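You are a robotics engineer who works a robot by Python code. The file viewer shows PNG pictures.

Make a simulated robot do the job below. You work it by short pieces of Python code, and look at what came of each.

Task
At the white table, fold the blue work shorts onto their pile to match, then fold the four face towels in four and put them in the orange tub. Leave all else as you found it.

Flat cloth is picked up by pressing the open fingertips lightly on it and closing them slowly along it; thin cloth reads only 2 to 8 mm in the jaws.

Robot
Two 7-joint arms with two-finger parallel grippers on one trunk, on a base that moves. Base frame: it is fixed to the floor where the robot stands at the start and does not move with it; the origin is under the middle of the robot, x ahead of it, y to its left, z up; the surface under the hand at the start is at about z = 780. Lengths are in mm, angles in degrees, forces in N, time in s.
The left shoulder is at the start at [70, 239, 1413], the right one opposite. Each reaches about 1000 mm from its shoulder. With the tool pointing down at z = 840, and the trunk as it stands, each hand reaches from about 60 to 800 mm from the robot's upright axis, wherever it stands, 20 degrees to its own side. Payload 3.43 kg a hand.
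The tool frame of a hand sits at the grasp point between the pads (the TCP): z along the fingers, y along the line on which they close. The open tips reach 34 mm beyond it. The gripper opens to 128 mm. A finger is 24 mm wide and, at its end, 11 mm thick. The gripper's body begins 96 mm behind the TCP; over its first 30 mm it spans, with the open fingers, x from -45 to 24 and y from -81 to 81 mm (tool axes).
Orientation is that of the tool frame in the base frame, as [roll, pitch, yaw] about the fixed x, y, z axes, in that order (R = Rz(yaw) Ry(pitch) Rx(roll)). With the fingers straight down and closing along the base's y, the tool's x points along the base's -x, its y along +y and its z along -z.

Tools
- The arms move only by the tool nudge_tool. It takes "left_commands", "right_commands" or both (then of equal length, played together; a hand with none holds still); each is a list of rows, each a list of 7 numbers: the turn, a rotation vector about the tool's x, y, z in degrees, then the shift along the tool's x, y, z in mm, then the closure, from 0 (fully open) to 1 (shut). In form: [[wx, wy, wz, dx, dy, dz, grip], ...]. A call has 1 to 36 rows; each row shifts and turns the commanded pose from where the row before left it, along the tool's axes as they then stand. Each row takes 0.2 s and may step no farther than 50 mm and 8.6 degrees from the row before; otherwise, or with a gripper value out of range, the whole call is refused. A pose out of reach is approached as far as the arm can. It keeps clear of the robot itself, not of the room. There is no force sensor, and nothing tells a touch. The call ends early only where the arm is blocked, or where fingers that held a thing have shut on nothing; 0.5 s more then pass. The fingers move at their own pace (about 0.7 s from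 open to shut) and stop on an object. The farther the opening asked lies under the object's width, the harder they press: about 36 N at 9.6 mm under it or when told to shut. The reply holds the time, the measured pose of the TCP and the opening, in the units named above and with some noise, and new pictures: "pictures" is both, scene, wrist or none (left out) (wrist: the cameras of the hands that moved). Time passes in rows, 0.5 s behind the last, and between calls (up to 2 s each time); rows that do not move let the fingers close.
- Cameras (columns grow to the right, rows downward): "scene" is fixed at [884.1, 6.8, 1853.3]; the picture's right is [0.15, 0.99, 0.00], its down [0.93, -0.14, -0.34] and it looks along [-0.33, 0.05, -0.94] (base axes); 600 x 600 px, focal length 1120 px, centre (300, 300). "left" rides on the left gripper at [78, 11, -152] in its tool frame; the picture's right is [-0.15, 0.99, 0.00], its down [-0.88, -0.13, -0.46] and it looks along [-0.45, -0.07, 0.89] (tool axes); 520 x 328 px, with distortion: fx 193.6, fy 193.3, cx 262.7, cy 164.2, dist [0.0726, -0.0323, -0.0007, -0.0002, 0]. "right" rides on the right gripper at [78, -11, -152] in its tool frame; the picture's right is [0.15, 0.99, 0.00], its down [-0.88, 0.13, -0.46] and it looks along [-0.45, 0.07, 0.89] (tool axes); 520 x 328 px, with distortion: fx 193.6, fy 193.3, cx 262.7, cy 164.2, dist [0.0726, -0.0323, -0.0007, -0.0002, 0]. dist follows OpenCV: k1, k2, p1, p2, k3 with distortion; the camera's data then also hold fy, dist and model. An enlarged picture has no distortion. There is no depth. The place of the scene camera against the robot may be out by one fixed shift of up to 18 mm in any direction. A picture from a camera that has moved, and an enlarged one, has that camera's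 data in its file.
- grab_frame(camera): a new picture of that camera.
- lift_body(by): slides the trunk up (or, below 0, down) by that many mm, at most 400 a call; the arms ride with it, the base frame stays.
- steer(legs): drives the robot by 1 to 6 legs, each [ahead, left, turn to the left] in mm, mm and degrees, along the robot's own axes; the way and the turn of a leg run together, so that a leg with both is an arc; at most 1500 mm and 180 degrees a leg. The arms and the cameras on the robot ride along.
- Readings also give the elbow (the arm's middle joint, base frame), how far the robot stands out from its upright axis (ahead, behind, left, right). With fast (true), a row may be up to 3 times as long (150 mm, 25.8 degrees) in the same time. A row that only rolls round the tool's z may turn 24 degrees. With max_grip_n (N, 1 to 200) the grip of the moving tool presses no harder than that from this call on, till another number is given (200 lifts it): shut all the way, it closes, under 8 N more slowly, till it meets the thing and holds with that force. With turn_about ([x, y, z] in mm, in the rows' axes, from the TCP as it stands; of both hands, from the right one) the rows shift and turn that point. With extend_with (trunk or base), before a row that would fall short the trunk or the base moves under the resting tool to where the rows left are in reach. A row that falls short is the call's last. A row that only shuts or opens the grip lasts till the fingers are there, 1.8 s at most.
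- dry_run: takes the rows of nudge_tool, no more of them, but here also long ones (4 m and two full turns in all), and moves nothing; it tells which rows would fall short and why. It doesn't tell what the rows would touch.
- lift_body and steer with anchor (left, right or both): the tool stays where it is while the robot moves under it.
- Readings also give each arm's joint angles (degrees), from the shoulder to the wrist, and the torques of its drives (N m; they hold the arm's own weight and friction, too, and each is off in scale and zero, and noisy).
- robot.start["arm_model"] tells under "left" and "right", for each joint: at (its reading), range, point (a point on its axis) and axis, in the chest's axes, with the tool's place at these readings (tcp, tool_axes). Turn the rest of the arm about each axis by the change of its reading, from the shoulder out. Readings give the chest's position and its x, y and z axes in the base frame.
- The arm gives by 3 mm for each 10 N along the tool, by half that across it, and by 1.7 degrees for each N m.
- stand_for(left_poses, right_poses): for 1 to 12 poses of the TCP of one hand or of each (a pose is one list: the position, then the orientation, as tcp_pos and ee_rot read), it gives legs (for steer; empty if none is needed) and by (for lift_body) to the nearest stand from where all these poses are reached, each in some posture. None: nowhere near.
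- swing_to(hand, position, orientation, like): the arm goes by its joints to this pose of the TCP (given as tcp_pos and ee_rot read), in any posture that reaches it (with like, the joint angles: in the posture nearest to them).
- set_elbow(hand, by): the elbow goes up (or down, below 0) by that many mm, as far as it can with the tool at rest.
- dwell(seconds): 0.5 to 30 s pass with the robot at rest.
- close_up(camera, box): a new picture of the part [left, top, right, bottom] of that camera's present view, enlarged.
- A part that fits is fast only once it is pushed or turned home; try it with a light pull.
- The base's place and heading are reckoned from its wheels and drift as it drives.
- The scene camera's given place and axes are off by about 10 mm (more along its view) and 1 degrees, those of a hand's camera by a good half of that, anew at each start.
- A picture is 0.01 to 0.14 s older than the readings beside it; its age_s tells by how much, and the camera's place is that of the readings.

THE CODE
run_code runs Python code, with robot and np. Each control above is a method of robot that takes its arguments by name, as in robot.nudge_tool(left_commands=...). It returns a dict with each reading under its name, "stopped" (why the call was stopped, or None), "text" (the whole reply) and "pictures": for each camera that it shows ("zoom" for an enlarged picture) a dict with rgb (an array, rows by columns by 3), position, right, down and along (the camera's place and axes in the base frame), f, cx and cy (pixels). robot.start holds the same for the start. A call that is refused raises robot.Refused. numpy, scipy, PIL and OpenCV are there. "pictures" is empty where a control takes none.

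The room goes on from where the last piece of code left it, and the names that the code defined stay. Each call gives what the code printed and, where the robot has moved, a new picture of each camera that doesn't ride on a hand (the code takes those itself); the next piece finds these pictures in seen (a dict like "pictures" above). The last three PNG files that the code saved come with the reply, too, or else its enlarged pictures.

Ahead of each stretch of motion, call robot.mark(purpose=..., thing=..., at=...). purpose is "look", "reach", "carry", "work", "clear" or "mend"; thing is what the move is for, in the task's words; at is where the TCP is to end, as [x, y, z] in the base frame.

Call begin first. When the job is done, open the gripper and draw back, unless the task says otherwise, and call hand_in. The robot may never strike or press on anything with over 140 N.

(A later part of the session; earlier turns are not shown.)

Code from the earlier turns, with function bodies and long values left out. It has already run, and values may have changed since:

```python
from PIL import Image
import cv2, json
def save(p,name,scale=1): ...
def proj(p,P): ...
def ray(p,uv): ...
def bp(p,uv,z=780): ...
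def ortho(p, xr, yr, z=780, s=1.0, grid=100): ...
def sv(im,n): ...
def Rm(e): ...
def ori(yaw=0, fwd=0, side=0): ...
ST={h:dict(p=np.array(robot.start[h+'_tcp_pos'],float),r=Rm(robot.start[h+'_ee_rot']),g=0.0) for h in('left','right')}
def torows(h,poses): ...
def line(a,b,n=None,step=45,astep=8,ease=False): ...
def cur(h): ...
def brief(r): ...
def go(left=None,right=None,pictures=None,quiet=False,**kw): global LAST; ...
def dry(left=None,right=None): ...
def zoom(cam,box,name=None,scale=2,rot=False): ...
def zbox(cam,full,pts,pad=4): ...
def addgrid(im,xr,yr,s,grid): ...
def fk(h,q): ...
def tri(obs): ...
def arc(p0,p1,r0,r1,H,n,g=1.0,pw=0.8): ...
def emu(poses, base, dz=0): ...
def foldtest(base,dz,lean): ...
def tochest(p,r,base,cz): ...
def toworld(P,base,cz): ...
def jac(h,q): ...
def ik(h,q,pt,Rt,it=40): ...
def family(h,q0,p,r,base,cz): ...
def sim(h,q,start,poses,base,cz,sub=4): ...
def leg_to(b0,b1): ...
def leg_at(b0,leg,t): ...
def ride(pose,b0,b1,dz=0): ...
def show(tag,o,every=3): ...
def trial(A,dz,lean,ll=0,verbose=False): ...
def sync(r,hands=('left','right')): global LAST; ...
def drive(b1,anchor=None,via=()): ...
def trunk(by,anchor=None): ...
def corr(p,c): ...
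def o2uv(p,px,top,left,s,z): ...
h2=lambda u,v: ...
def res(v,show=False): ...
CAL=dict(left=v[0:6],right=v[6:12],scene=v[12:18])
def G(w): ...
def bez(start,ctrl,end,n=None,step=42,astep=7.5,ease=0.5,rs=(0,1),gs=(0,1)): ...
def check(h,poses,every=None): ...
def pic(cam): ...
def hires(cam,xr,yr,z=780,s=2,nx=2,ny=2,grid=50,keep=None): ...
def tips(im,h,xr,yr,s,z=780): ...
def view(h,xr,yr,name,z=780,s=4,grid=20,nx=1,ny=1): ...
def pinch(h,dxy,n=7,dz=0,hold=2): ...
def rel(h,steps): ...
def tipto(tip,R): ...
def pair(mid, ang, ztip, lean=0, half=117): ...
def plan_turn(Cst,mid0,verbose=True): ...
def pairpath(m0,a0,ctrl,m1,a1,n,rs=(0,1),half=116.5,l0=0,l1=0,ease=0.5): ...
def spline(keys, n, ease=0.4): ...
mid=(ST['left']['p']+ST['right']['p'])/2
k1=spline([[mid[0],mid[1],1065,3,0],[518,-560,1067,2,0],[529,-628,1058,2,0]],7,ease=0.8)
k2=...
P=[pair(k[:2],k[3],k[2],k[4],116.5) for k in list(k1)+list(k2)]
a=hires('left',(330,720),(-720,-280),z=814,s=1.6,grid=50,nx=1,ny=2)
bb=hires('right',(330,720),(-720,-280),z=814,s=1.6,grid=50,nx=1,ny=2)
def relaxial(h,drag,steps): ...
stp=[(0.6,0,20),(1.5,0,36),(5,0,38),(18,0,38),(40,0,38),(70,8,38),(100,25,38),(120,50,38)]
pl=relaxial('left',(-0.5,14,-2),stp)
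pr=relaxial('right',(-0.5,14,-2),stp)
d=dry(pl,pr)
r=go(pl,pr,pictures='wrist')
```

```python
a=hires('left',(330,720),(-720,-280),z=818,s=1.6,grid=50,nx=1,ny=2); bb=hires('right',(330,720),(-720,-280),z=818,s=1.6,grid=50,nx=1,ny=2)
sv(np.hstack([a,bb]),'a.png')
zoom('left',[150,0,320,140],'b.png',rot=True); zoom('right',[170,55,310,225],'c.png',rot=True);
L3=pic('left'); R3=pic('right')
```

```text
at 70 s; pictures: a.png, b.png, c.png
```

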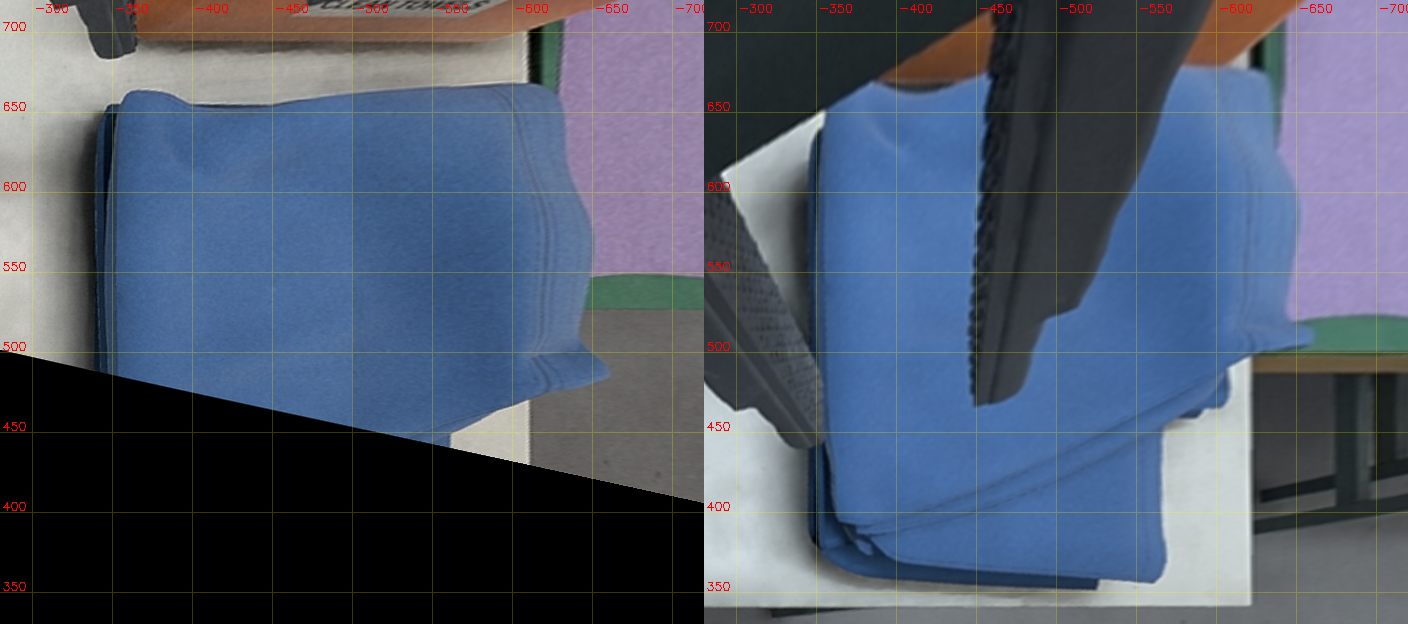

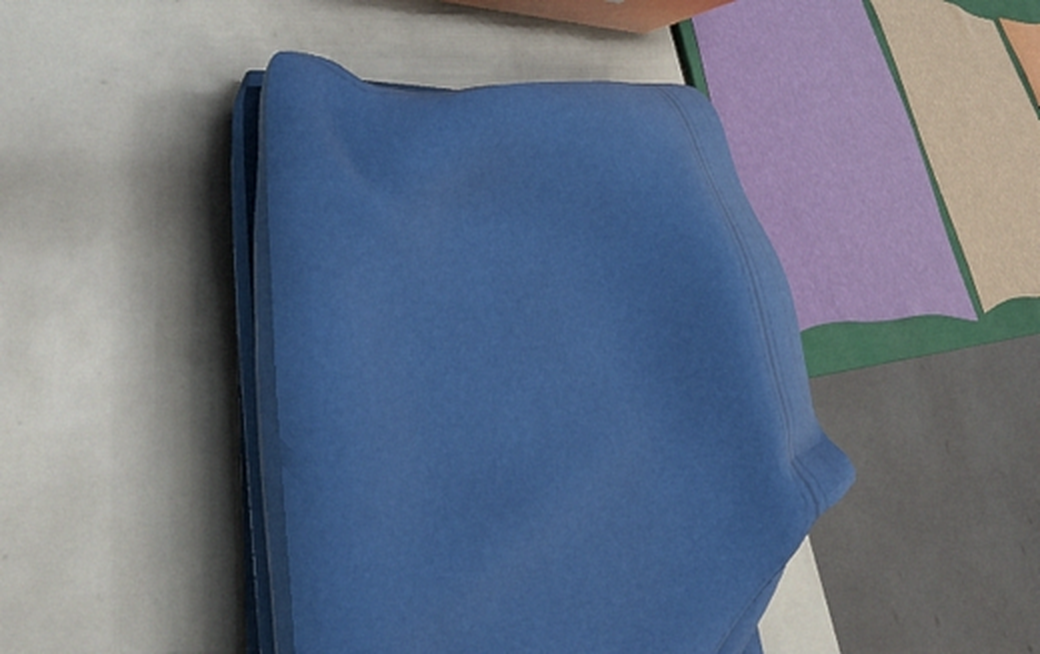

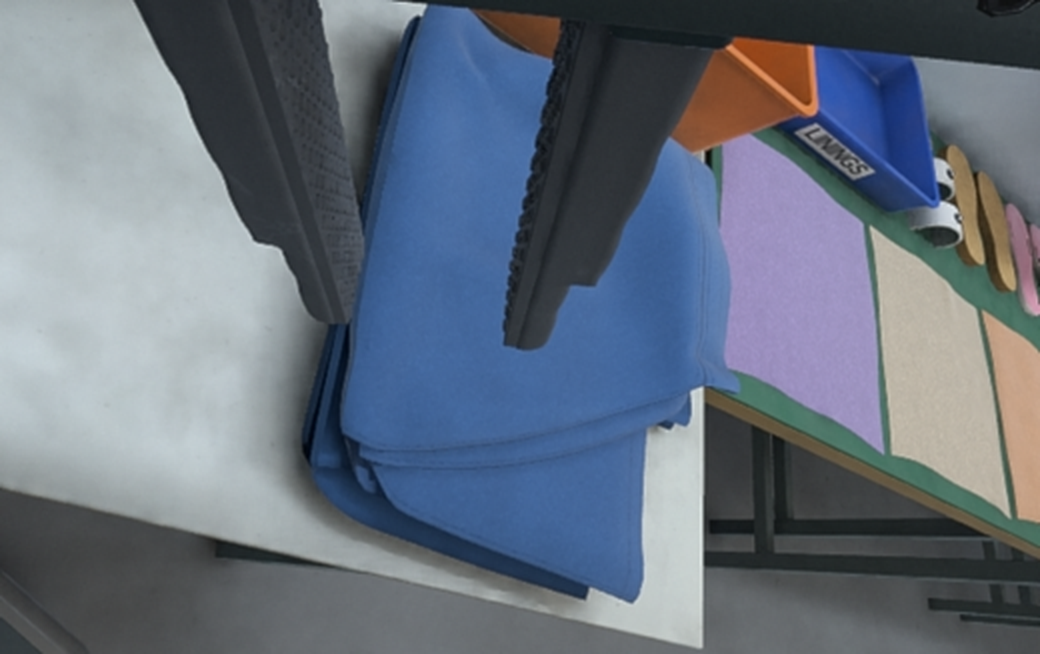

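```python
pr=bez(cur('right'),[[430,-480,990],[525,-596,960]],([528,-596,900],ori(2),G(14)),n=14)
check('right',pr); d=dry(right=pr)
robot.mark(purpose='reach',thing='blue work shorts',at=[528,-596,860])
r=go(right=pr,pictures='wrist')
R4=pic('right'); save(R4,'a.png',2)
view('right',(400,720),(-720,-460),'b.png',z=825,s=3,grid=20); zoom('left',[140,0,260,130],'c.png',rot=True);
```

```text
right rows 14 maxerr 0 elbow min [ 282. -784. 1278.] max [ 437. -478. 1322.] qend [  80.   26. -110.   94. -102.   66. -138.]
every row is in reach
t 73.1 stopped None
  left [633.0, -272.2, 998.0] [-143.8, -0.1, -177.9] w 38.9 err [-0.3  0.3 -0.6] 0.2 q [53.9, 61.5, -73.3, 121.3, 69.5, -49.2, 86.8] elb [567.0, 199.0, 1230.0]
  right [528.4, -595.3, 899.4] [-179.9, -0.1, -177.9] w 13.2 err [ 0.4  0.7 -0.6] 0.2 q [79.8, 26.5, -109.8, 93.6, -101.9, 66.6, -138.1] elb [281.0, -783.0, 1278.0]
  base [61.0, -216.6, -27.4] chest [63.2, -215.8, 1358.8]
at 73 s; pictures: scene, a.png, b.png, c.png
```

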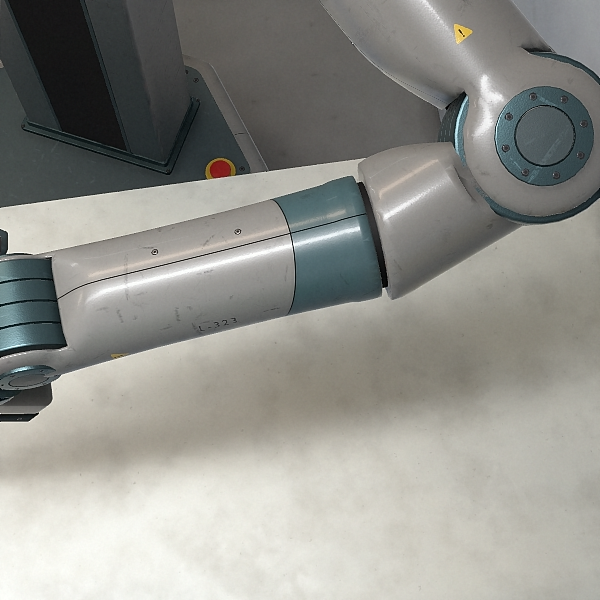

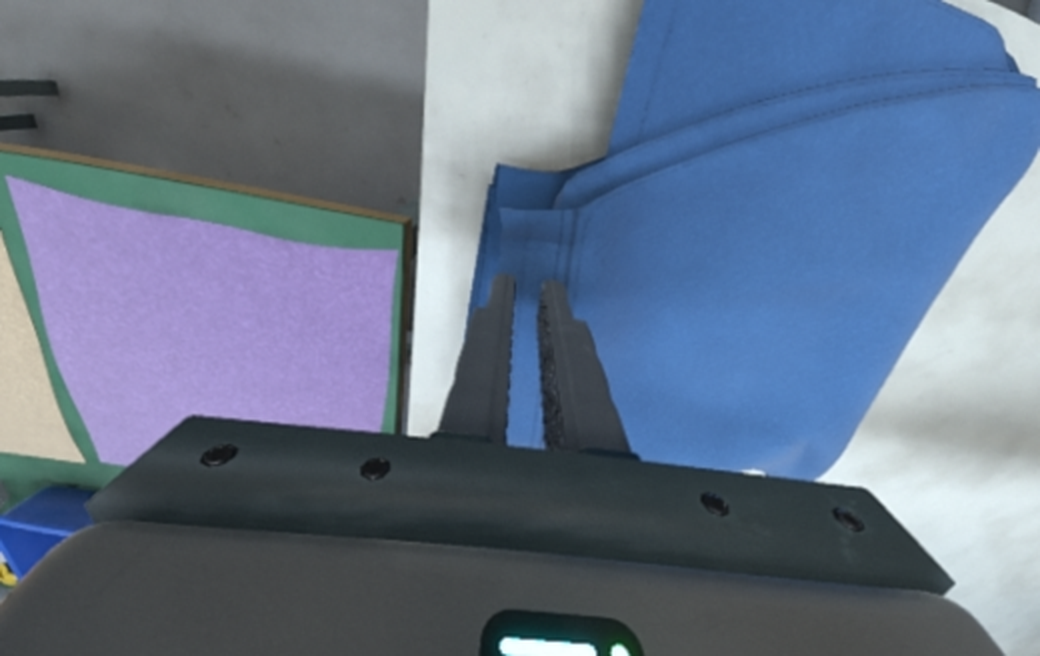

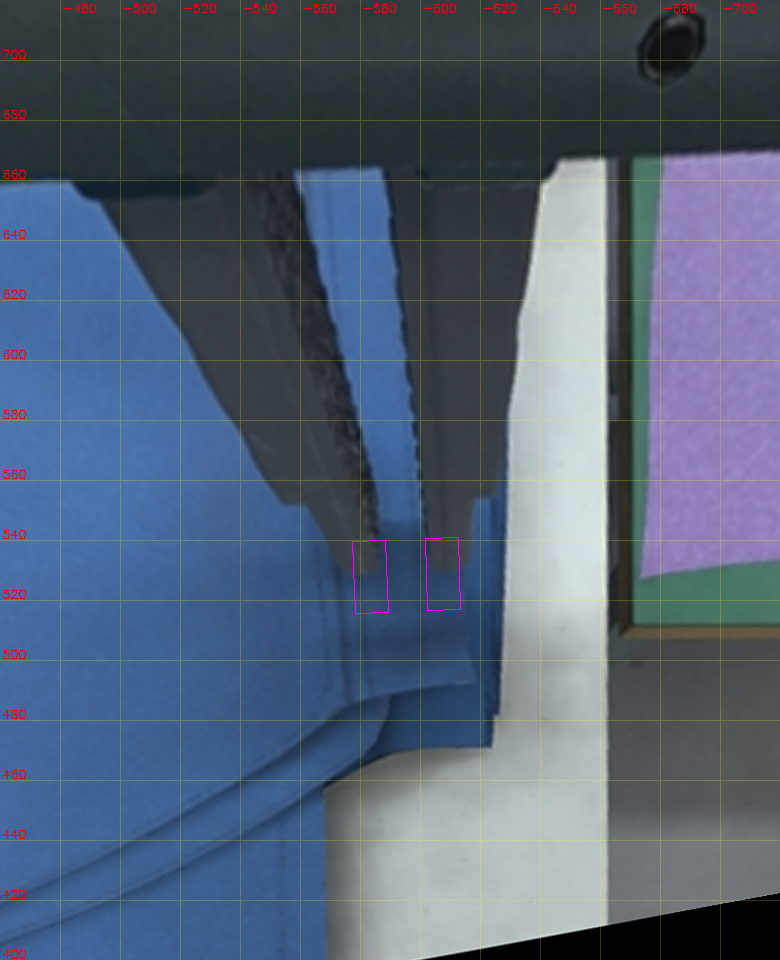

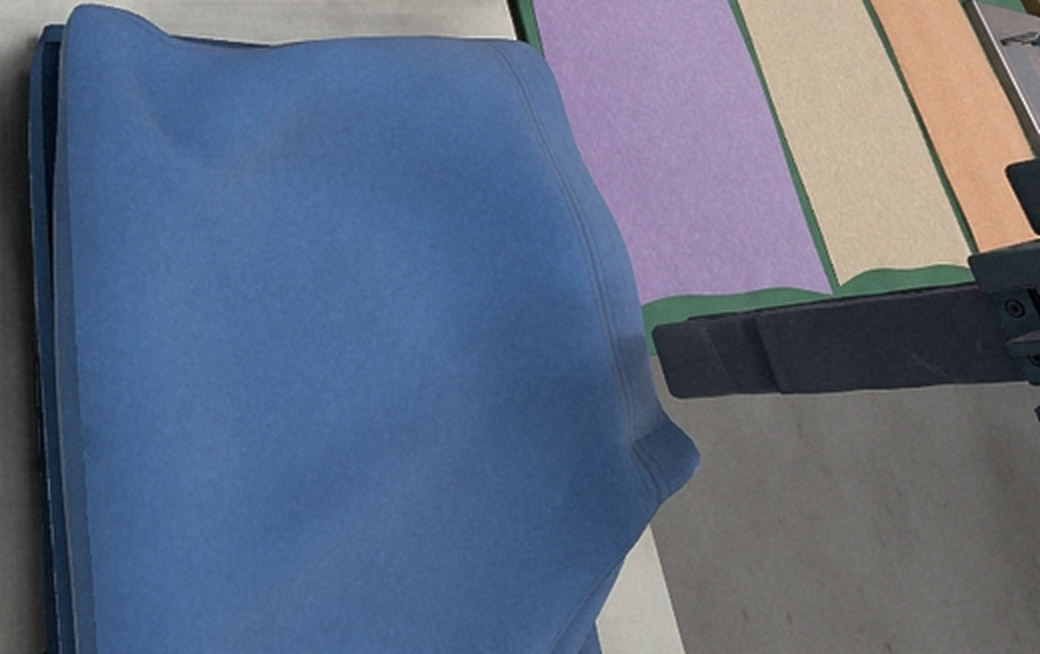

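```python
zoom('right',[230,70,320,135],'a.png',rot=True); 
im=np.array(Image.open('a.png')).astype(float); im=np.clip((im-20)*1.7,0,255).astype(np.uint8); sv(im,'a.png')
zoom('right',[440,10,520,70],'b.png',rot=True);
```

```text
at 73 s; pictures: a.png, b.png
```

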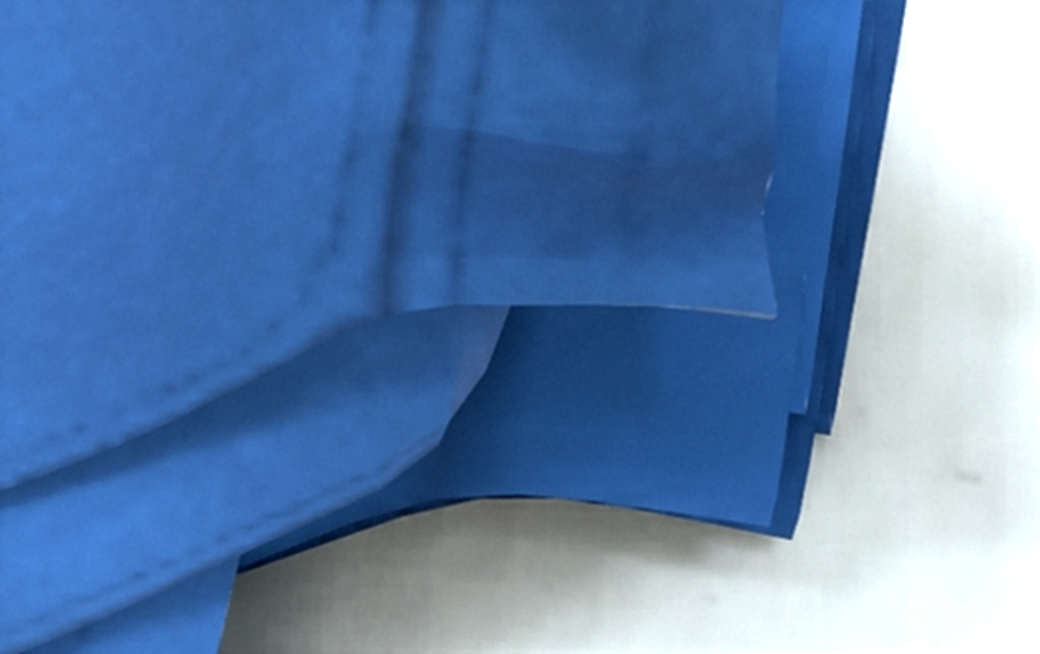

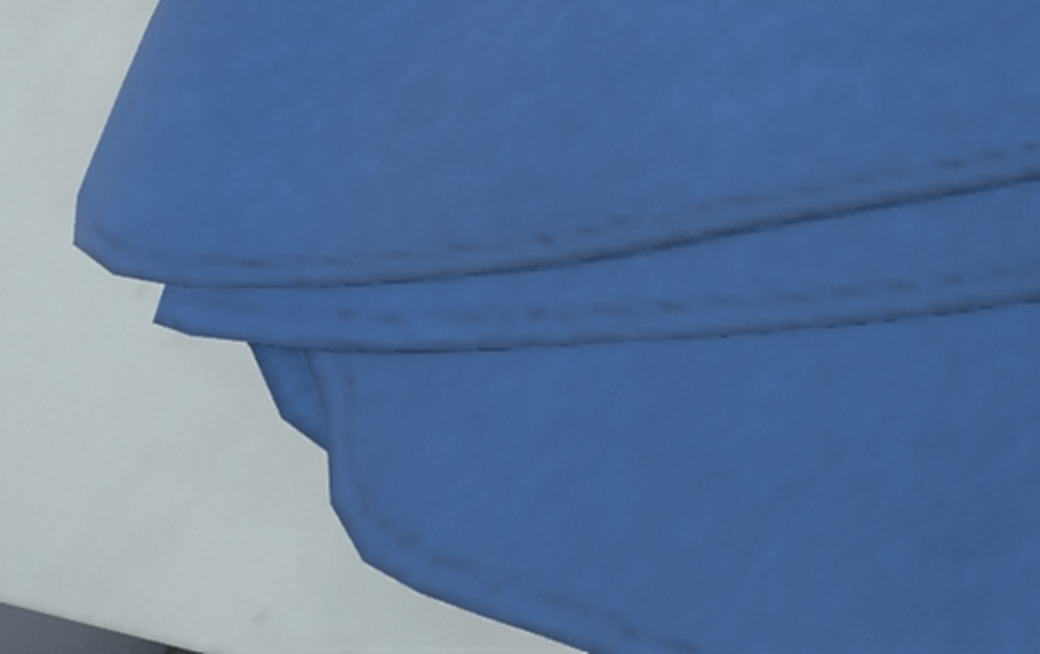

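```python
Rw=ori(0,0,58)
pr=bez(cur('right'),[[540,-650,915]],([560,-690,880],Rw,G(60)),n=10)
check('right',pr); d=dry(right=pr)
robot.mark(purpose='mend',thing='blue work shorts',at=[560,-690,880])
if 'every row' in d['text']:
    r=go(right=pr,pictures='wrist'); R5=pic('right'); save(R5,'a.png',2)
    Z5=corr(robot.close_up(camera='right',box=zbox('right',R5,[[450,-630,790],[680,-630,790],[450,-570,860],[680,-570,860]]))['pictures']['zoom'],CAL['right'])
    sv(np.clip((cv2.resize(Z5['rgb'],None,fx=2,fy=2,interpolation=cv2.INTER_CUBIC).astype(float)-10)*1.4,0,255).astype(np.uint8),'b.png')
```

```text
right rows 10 maxerr 259 elbow min [  74. -822. 1056.] max [ 271. -746. 1274.] qend [  45.   33.  -49.   73.  -87.   88. -171.]
right hand would fall short: row 5, 6, 7, 8, 9, 10 (row 5: joint 7 at its end (1 is at the shoulder); short by 6.0 mm and 3.0 degrees; the last pose is in reach with the trunk moved by -50.0 mm; with extend_with the robot looks for a place from which the rows are in reach)
at 73 s; pictures: scene
```

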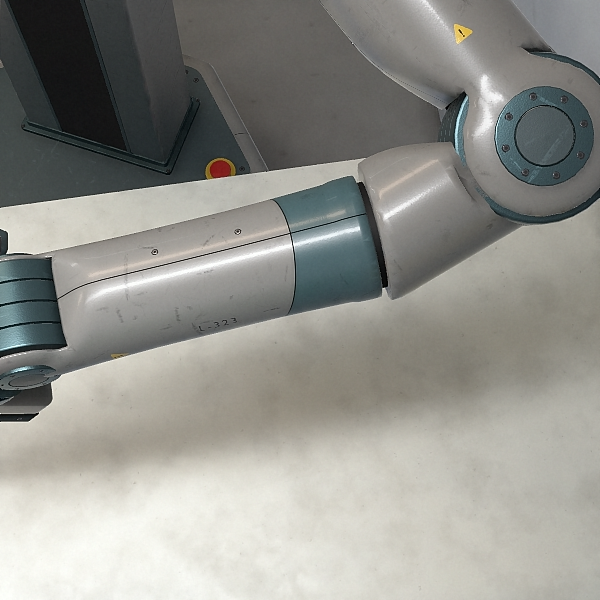

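```python
nrm=np.array([np.cos(np.radians(32)),np.sin(np.radians(32)),0]); e0=np.array([452,-557,0.]); c=e0+nrm*(25-6)
Rp=ori(-58)
pr=bez(cur('right'),[[c[0],c[1],905]],([c[0],c[1],866],Rp,G(50)),n=10,rs=(0,0.85),gs=(0,0.5))
check('right',pr)
robot.mark(purpose='mend',thing='blue work shorts',at=[c[0],c[1],854])
r=go(right=pr,pictures='wrist'); R5=pic('right')
view('right',(400,560),(-640,-460),'b.png',z=820,s=4,grid=20); zoom('right',[190,90,330,190],'a.png',rot=True);
```

```text
right rows 10 maxerr 0 elbow min [ 260. -789. 1226.] max [ 280. -784. 1275.] qend [  71.   28. -107.  104. -113.   71.  -67.]
Traceback (most recent call last):
  File "code50", line 7, in <module>
    r=go(right=pr,pictures='wrist'); R5=pic('right')
  File "code3", line 41, in go
    r=robot.nudge_tool(**a,**kw); LAST=r
Refused: row 5 steps farther than a row can; nothing moved
at 73 s; pictures: scene
```

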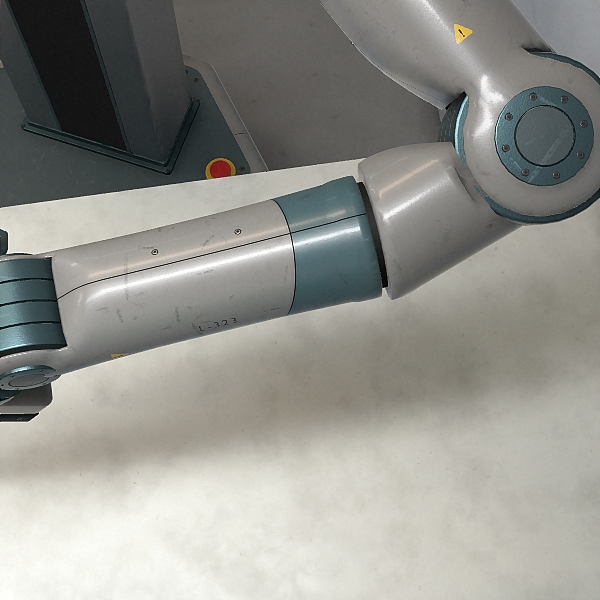

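```python
pr=bez(cur('right'),[[c[0],c[1],905]],([c[0],c[1],868],Rp,G(50)),n=11,rs=(0,0.88),gs=(0,0.5))
r=go(right=pr,pictures='wrist'); R5=pic('right')
view('right',(400,560),(-640,-460),'b.png',z=820,s=4,grid=20); zoom('right',[190,90,330,190],'a.png',rot=True);
```

```text
t 75.8 stopped None
  left [633.1, -272.3, 997.9] [-143.8, -0.1, -177.9] w 38.9 err [-0.2  0.2 -0.7] 0.2 q [53.8, 61.4, -73.3, 121.1, 69.5, -49.1, 86.8] elb [567.0, 199.0, 1230.0]
  right [468.0, -546.4, 867.7] [180.0, 0.2, 122.0] w 50.2 err [-0.1  0.5 -0.3] 0.2 q [71.9, 28.2, -106.6, 104.2, -113.3, 70.7, -66.7] elb [260.0, -784.0, 1230.0]
  base [61.0, -216.6, -27.4] chest [63.1, -215.7, 1359.9]
at 76 s; pictures: scene, b.png, a.png
```

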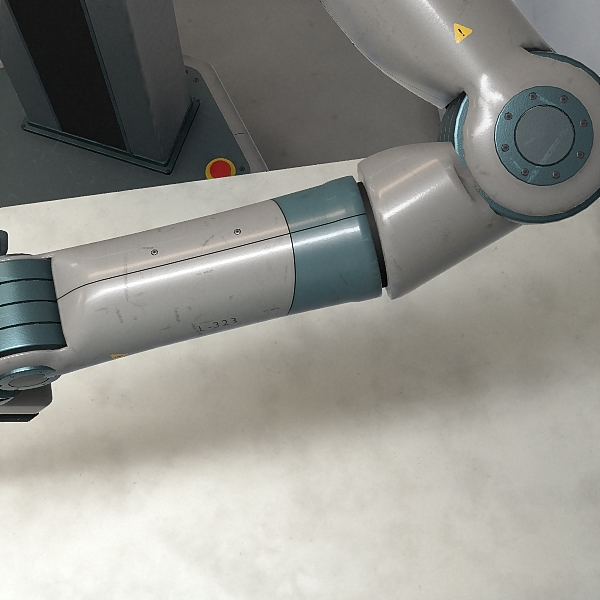

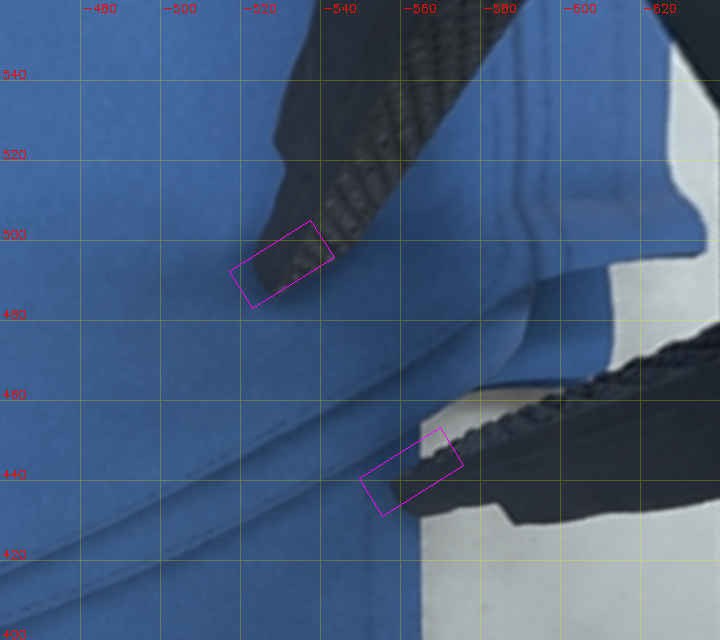

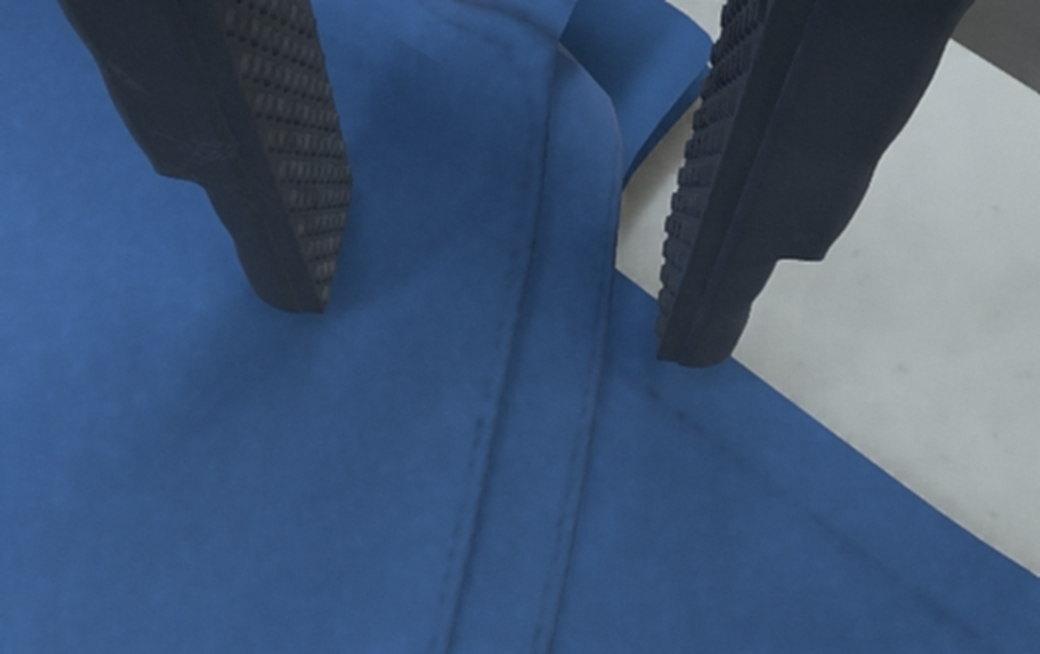

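```python
p0=np.array([c[0],c[1],853.7])
pr=line(cur('right'),(p0,Rp,G(50)),n=3)
for i in range(1,8): pr.append((p0+nrm*20*i/7,Rp,G(50*(1-i/7))))
pr+=[(pr[-1][0]+[0,0,0.5],Rp,1.0)]
r=go(right=pr,pictures='wrist'); zoom('right',[170,70,350,200],'a.png',rot=True);
```

```text
t 78.1 stopped None
  left [632.8, -272.3, 998.1] [-143.8, -0.1, -177.9] w 38.9 err [-0.5  0.2 -0.5] 0.2 q [53.8, 61.4, -73.3, 121.1, 69.5, -49.1, 86.7] elb [567.0, 199.0, 1230.0]
  right [483.8, -536.5, 854.8] [179.9, 0.0, 121.9] w 4.6 err [-1.3 -0.2  0.6] 0.1 q [70.7, 25.6, -106.2, 100.1, -112.9, 69.8, -67.9] elb [272.0, -770.0, 1220.0]
  base [60.9, -216.6, -27.5] chest [62.3, -215.5, 1359.9]
at 78 s; pictures: scene, a.png
```

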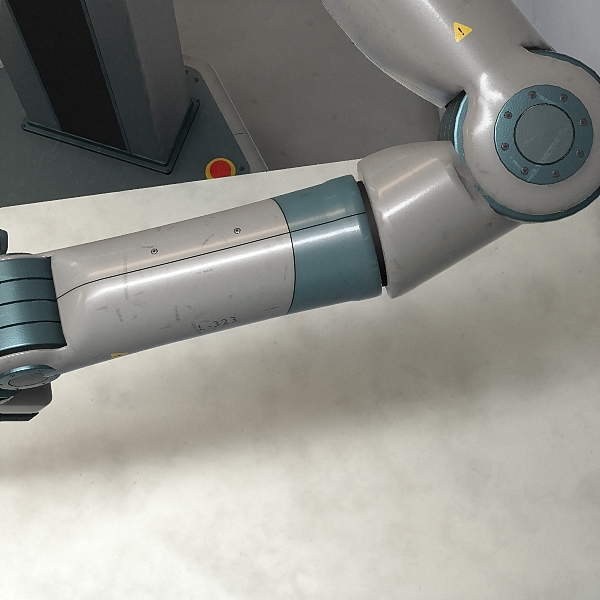

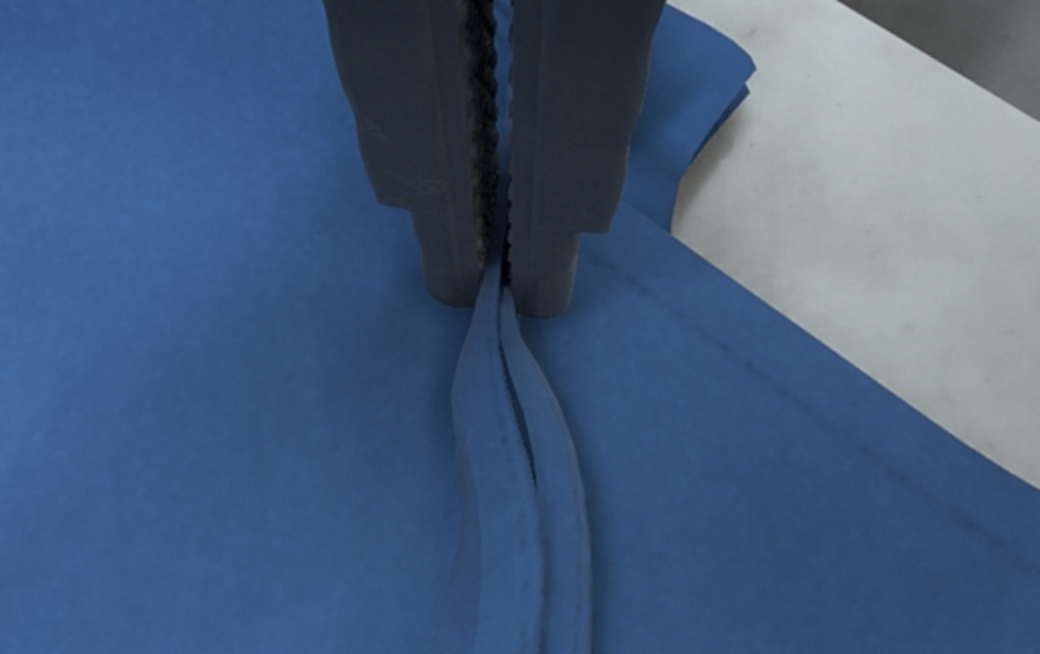

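```python
pA=cur('right')[0]
pr=bez(cur('right'),[pA+[-3,0,40]],(pA+[4,8,75],Rp,1),n=6)
r=go(right=pr,pictures='wrist'); zoom('right',[150,70,370,210],'a.png',rot=True); zoom('left',[140,0,280,130],'b.png',rot=True);
```

```text
t 79.8 stopped None
  left [633.3, -272.1, 997.9] [-143.8, -0.1, -177.8] w 38.9 err [ 0.   0.4 -0.7] 0.3 q [53.8, 61.4, -73.3, 121.2, 69.5, -49.1, 86.8] elb [567.0, 199.0, 1231.0]
  right [489.4, -527.6, 928.2] [179.8, 0.0, 121.9] w 4.6 err [ 0.3  0.7 -1. ] 0.2 q [76.4, 26.4, -103.1, 106.4, -107.9, 75.3, -65.4] elb [279.0, -779.0, 1260.0]
  base [61.0, -216.5, -27.4] chest [63.4, -215.5, 1359.9]
at 80 s; pictures: scene, a.png, b.png
```

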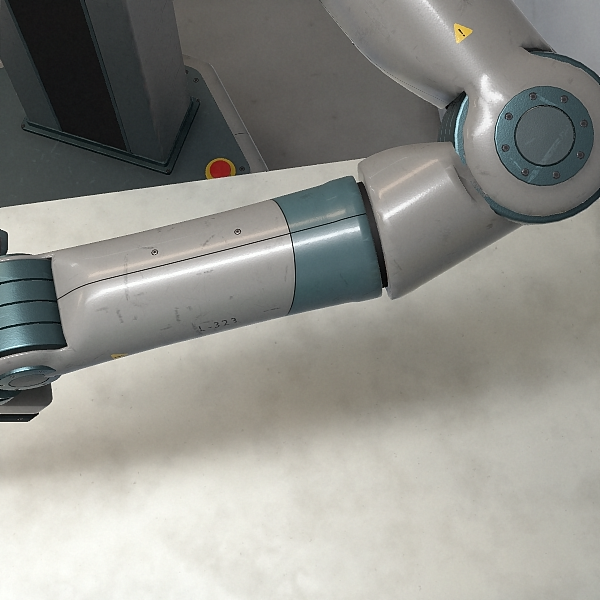

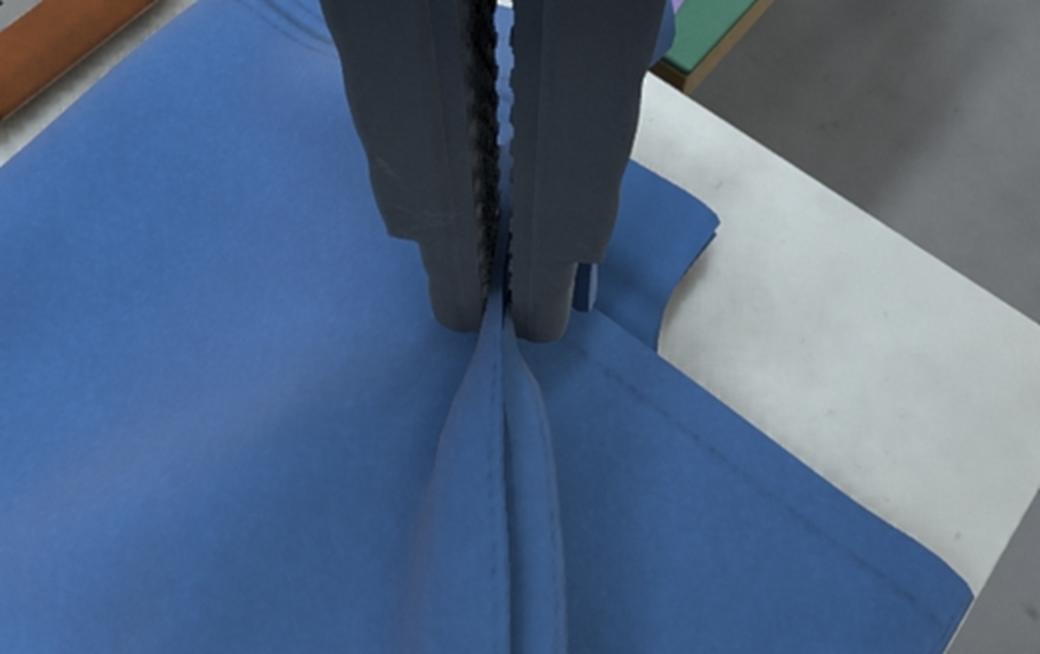

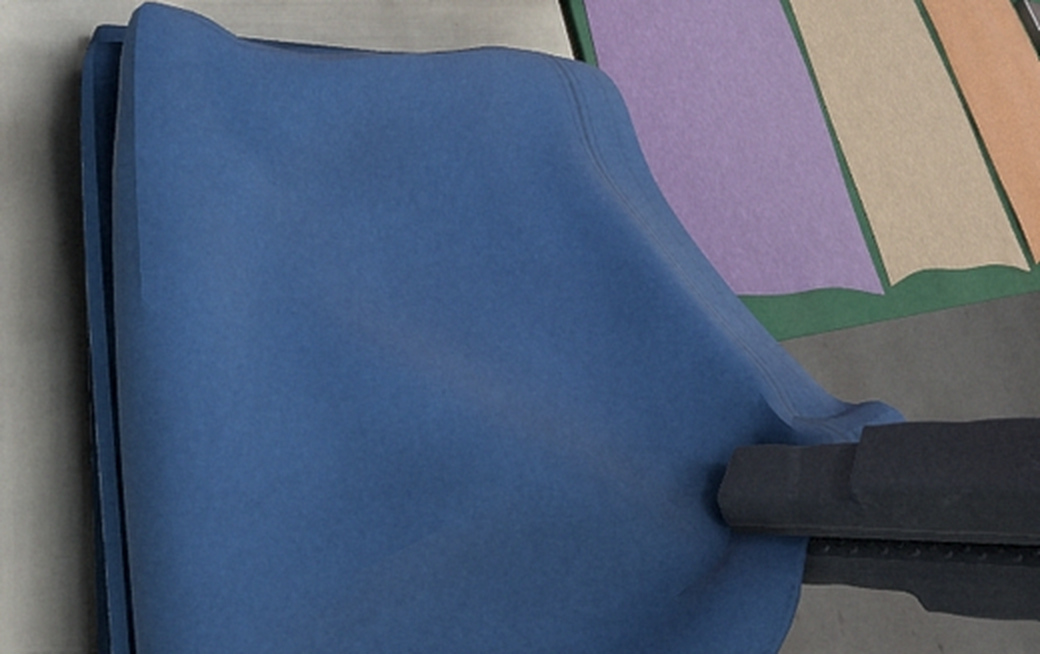

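```python
zoom('right',[215,125,285,185],'a.png',rot=True); im=np.array(Image.open('a.png')).astype(float); sv(np.clip((im-10)*1.7,0,255).astype(np.uint8),'a.png')
zoom('left',[100,0,200,70],'b.png',rot=True);
```

```text
at 80 s; pictures: a.png, b.png
```

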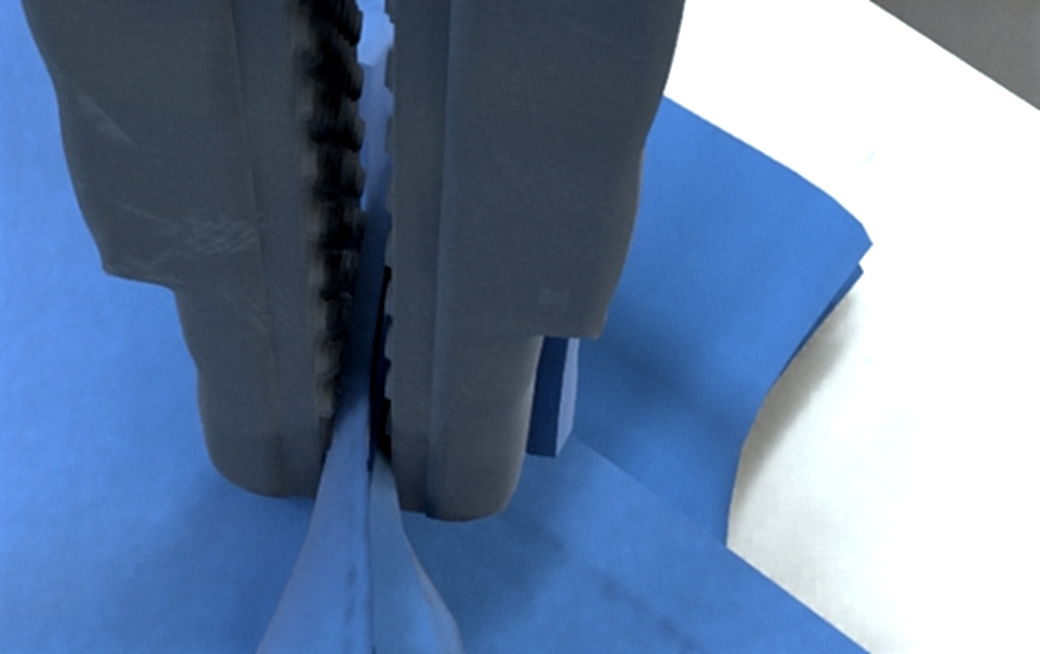

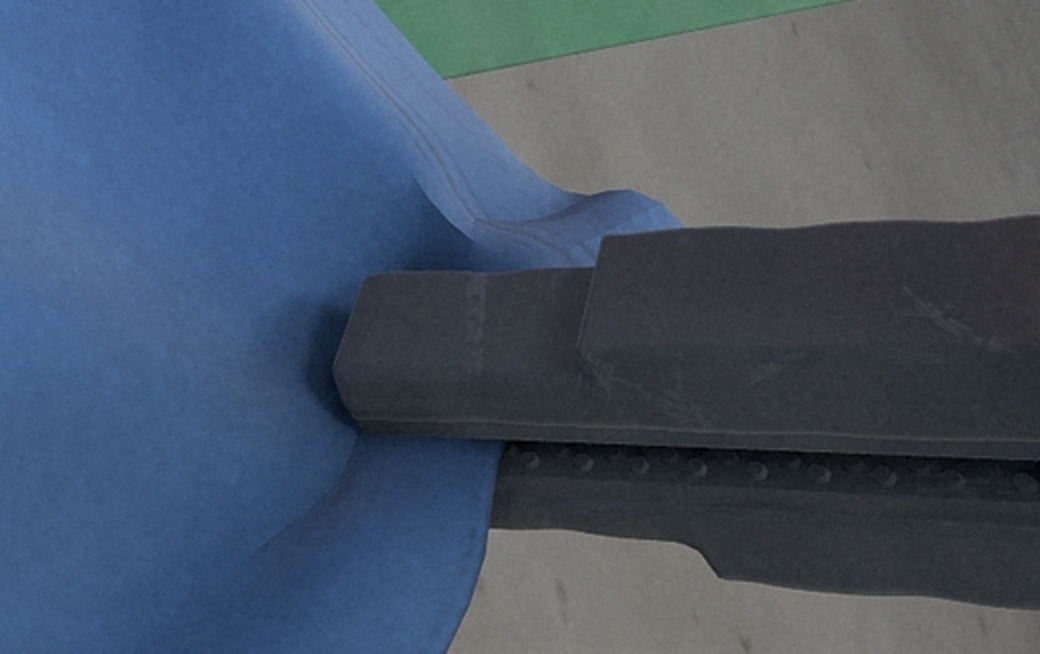

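```python
q0=pA+[-4,-2,3]
pr=bez(cur('right'),[pA+[-4,0,40]],(q0,Rp,1),n=6)
pr+=[(q0+[1,-2,0],Rp,G(14))]
pr+=bez(pr[-1],[[494,-562,858]],([496,-597,858],ori(-88),G(14)),n=7)
check('right',pr)
r=go(right=pr,pictures='wrist'); zoom('right',[170,80,350,200],'a.png',rot=True); zoom('left',[140,0,280,130],'b.png',rot=True);
```

```text
right rows 14 maxerr 0 elbow min [ 244. -791. 1216.] max [ 279. -772. 1255.] qend [  69.   30. -101.   96. -111.   71.  -48.]
t 83.8 stopped None
  left [633.2, -272.2, 997.9] [-143.8, -0.1, -177.8] w 38.9 err [-0.1  0.3 -0.7] 0.3 q [53.9, 61.4, -73.3, 121.2, 69.6, -49.3, 86.8] elb [567.0, 199.0, 1230.0]
  right [496.1, -596.3, 857.6] [-179.9, 0.0, 92.1] w 12.4 err [ 0.1  0.7 -0.4] 0.1 q [69.7, 30.1, -101.8, 95.8, -111.0, 70.7, -48.2] elb [245.0, -791.0, 1218.0]
  base [61.0, -216.6, -27.4] chest [63.2, -215.6, 1358.6]
at 84 s; pictures: scene, a.png, b.png
```

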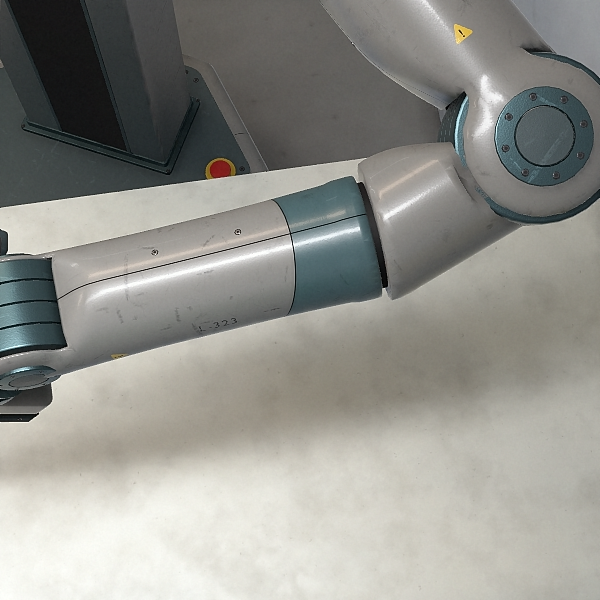

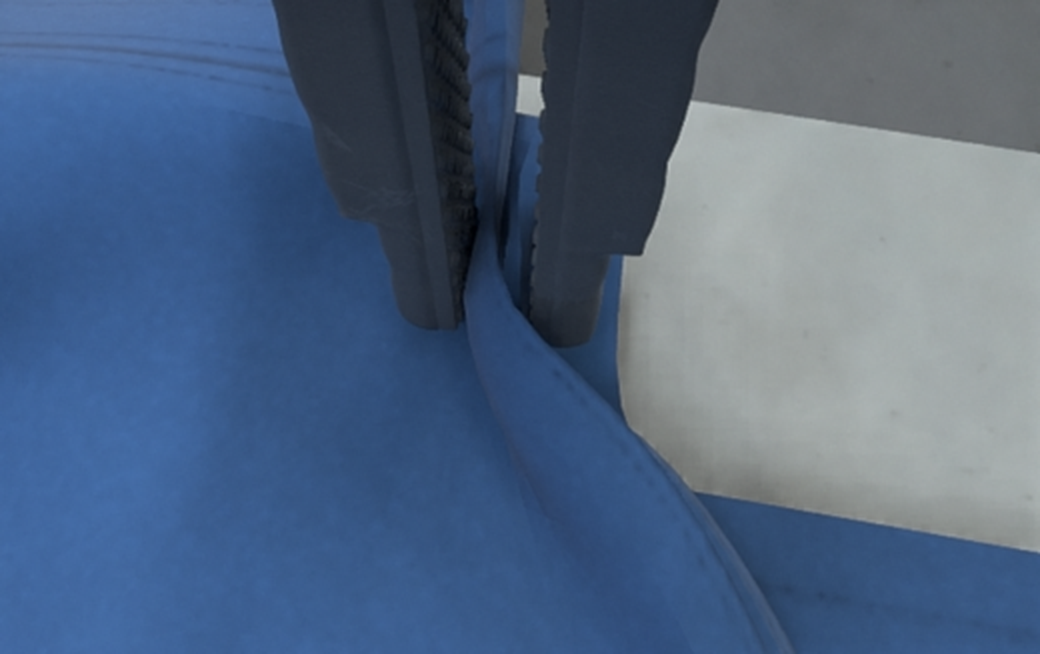

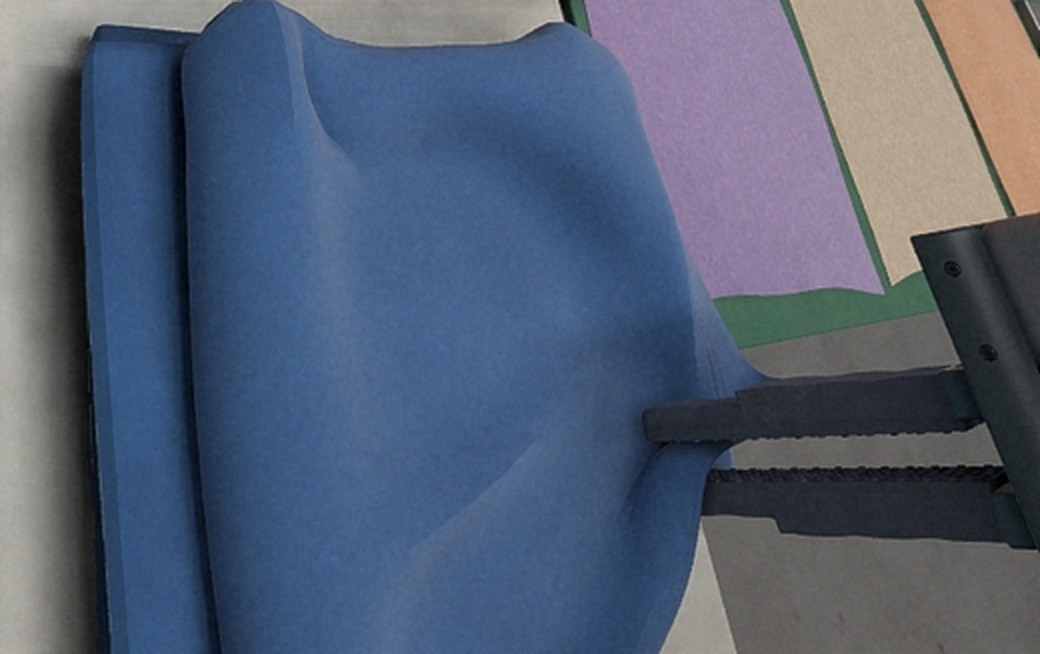

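```python
save(pic('right'),'a.png',2)
zoom('right',[225,110,295,185],'b.png',rot=True); im=np.array(Image.open('b.png')).astype(float); sv(np.clip((im-10)*1.7,0,255).astype(np.uint8),'b.png')
sv(hires('left',(400,720),(-740,-300),z=825,s=2,grid=50,nx=1,ny=2),'c.png')
```

```text
at 84 s; pictures: a.png, b.png, c.png
```

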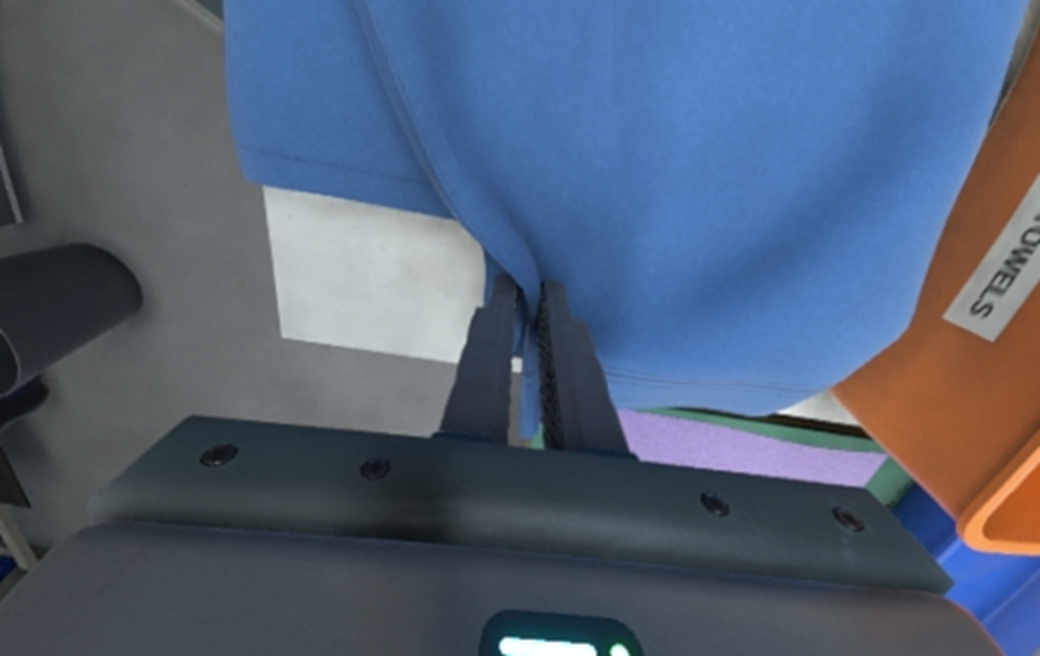

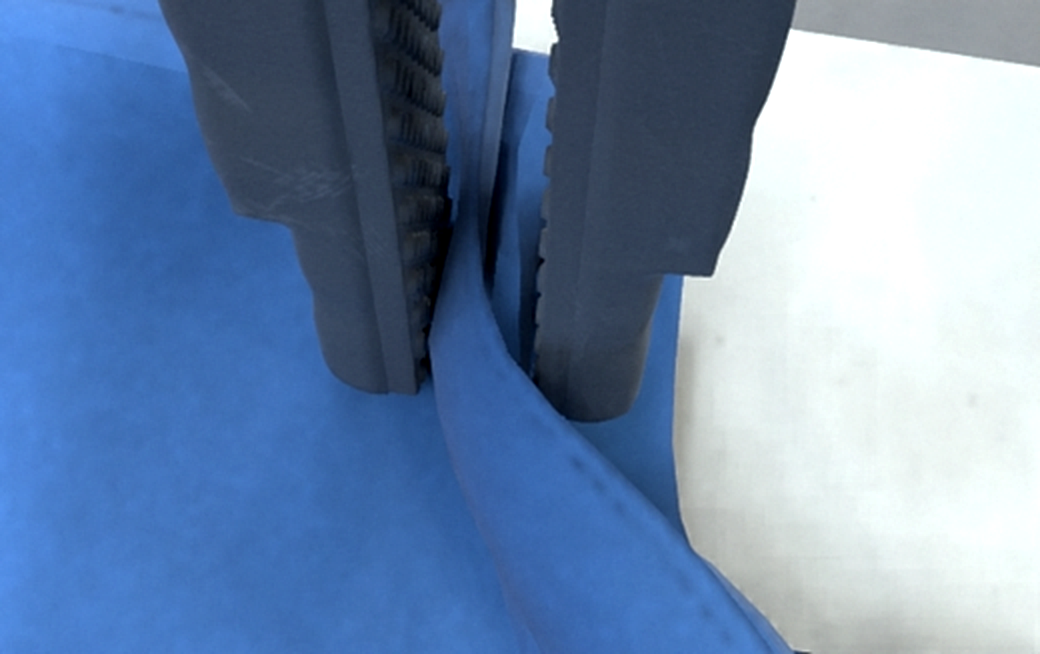

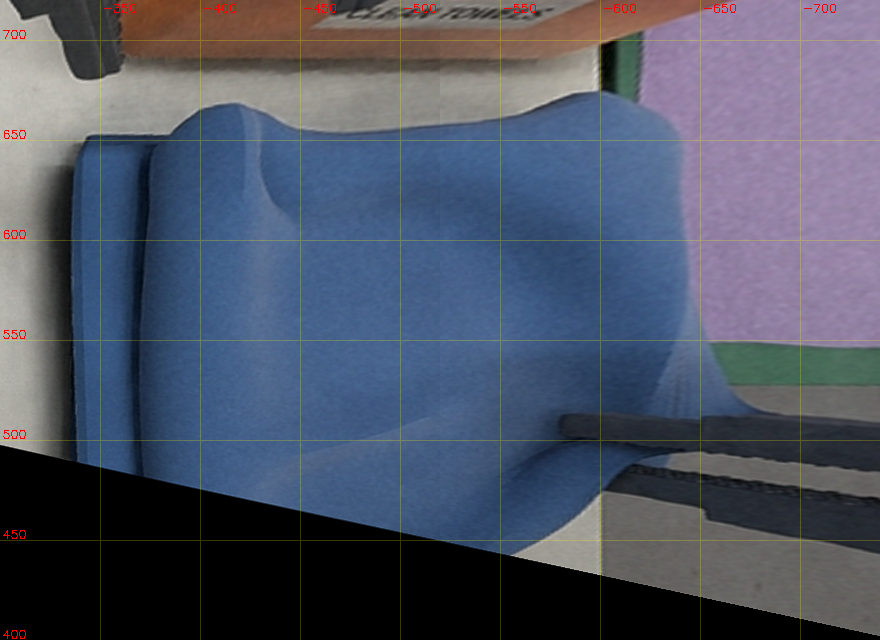

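```python
p,Rr,g=cur('right')
pr=[(p+[-4,0,3],Rr,G(24)),(p+[-6,2,25],Rr,G(30)),(p+[-4,8,55],Rr,G(40))]
pr+=bez(pr[-1],[[500,-560,945]],([520,-500,935],ori(-88),G(110)),n=4)
robot.mark(purpose='mend',thing='blue work shorts',at=[530,-430,856])
r=go(right=pr,pictures='wrist'); R6=pic('right')
view('right',(330,720),(-740,-440),'a.png',z=820,s=2.4,grid=50,nx=2); zoom('right',[130,110,400,230],'b.png',rot=True);
```

```text
t 85.9 stopped None
  left [633.0, -272.5, 998.1] [-143.8, -0.1, -177.9] w 38.9 err [-0.3 -0.  -0.5] 0.2 q [54.0, 61.4, -73.3, 121.4, 69.5, -49.4, 86.9] elb [567.0, 199.0, 1229.0]
  right [519.7, -499.4, 934.1] [-180.0, 0.2, 92.2] w 109.6 err [-0.3  0.6 -0.9] 0.3 q [75.2, 21.3, -99.4, 101.6, -107.2, 78.7, -36.2] elb [305.0, -752.0, 1248.0]
  base [61.0, -216.6, -27.5] chest [63.2, -215.7, 1357.9]
at 86 s; pictures: scene, a.png, b.png
```

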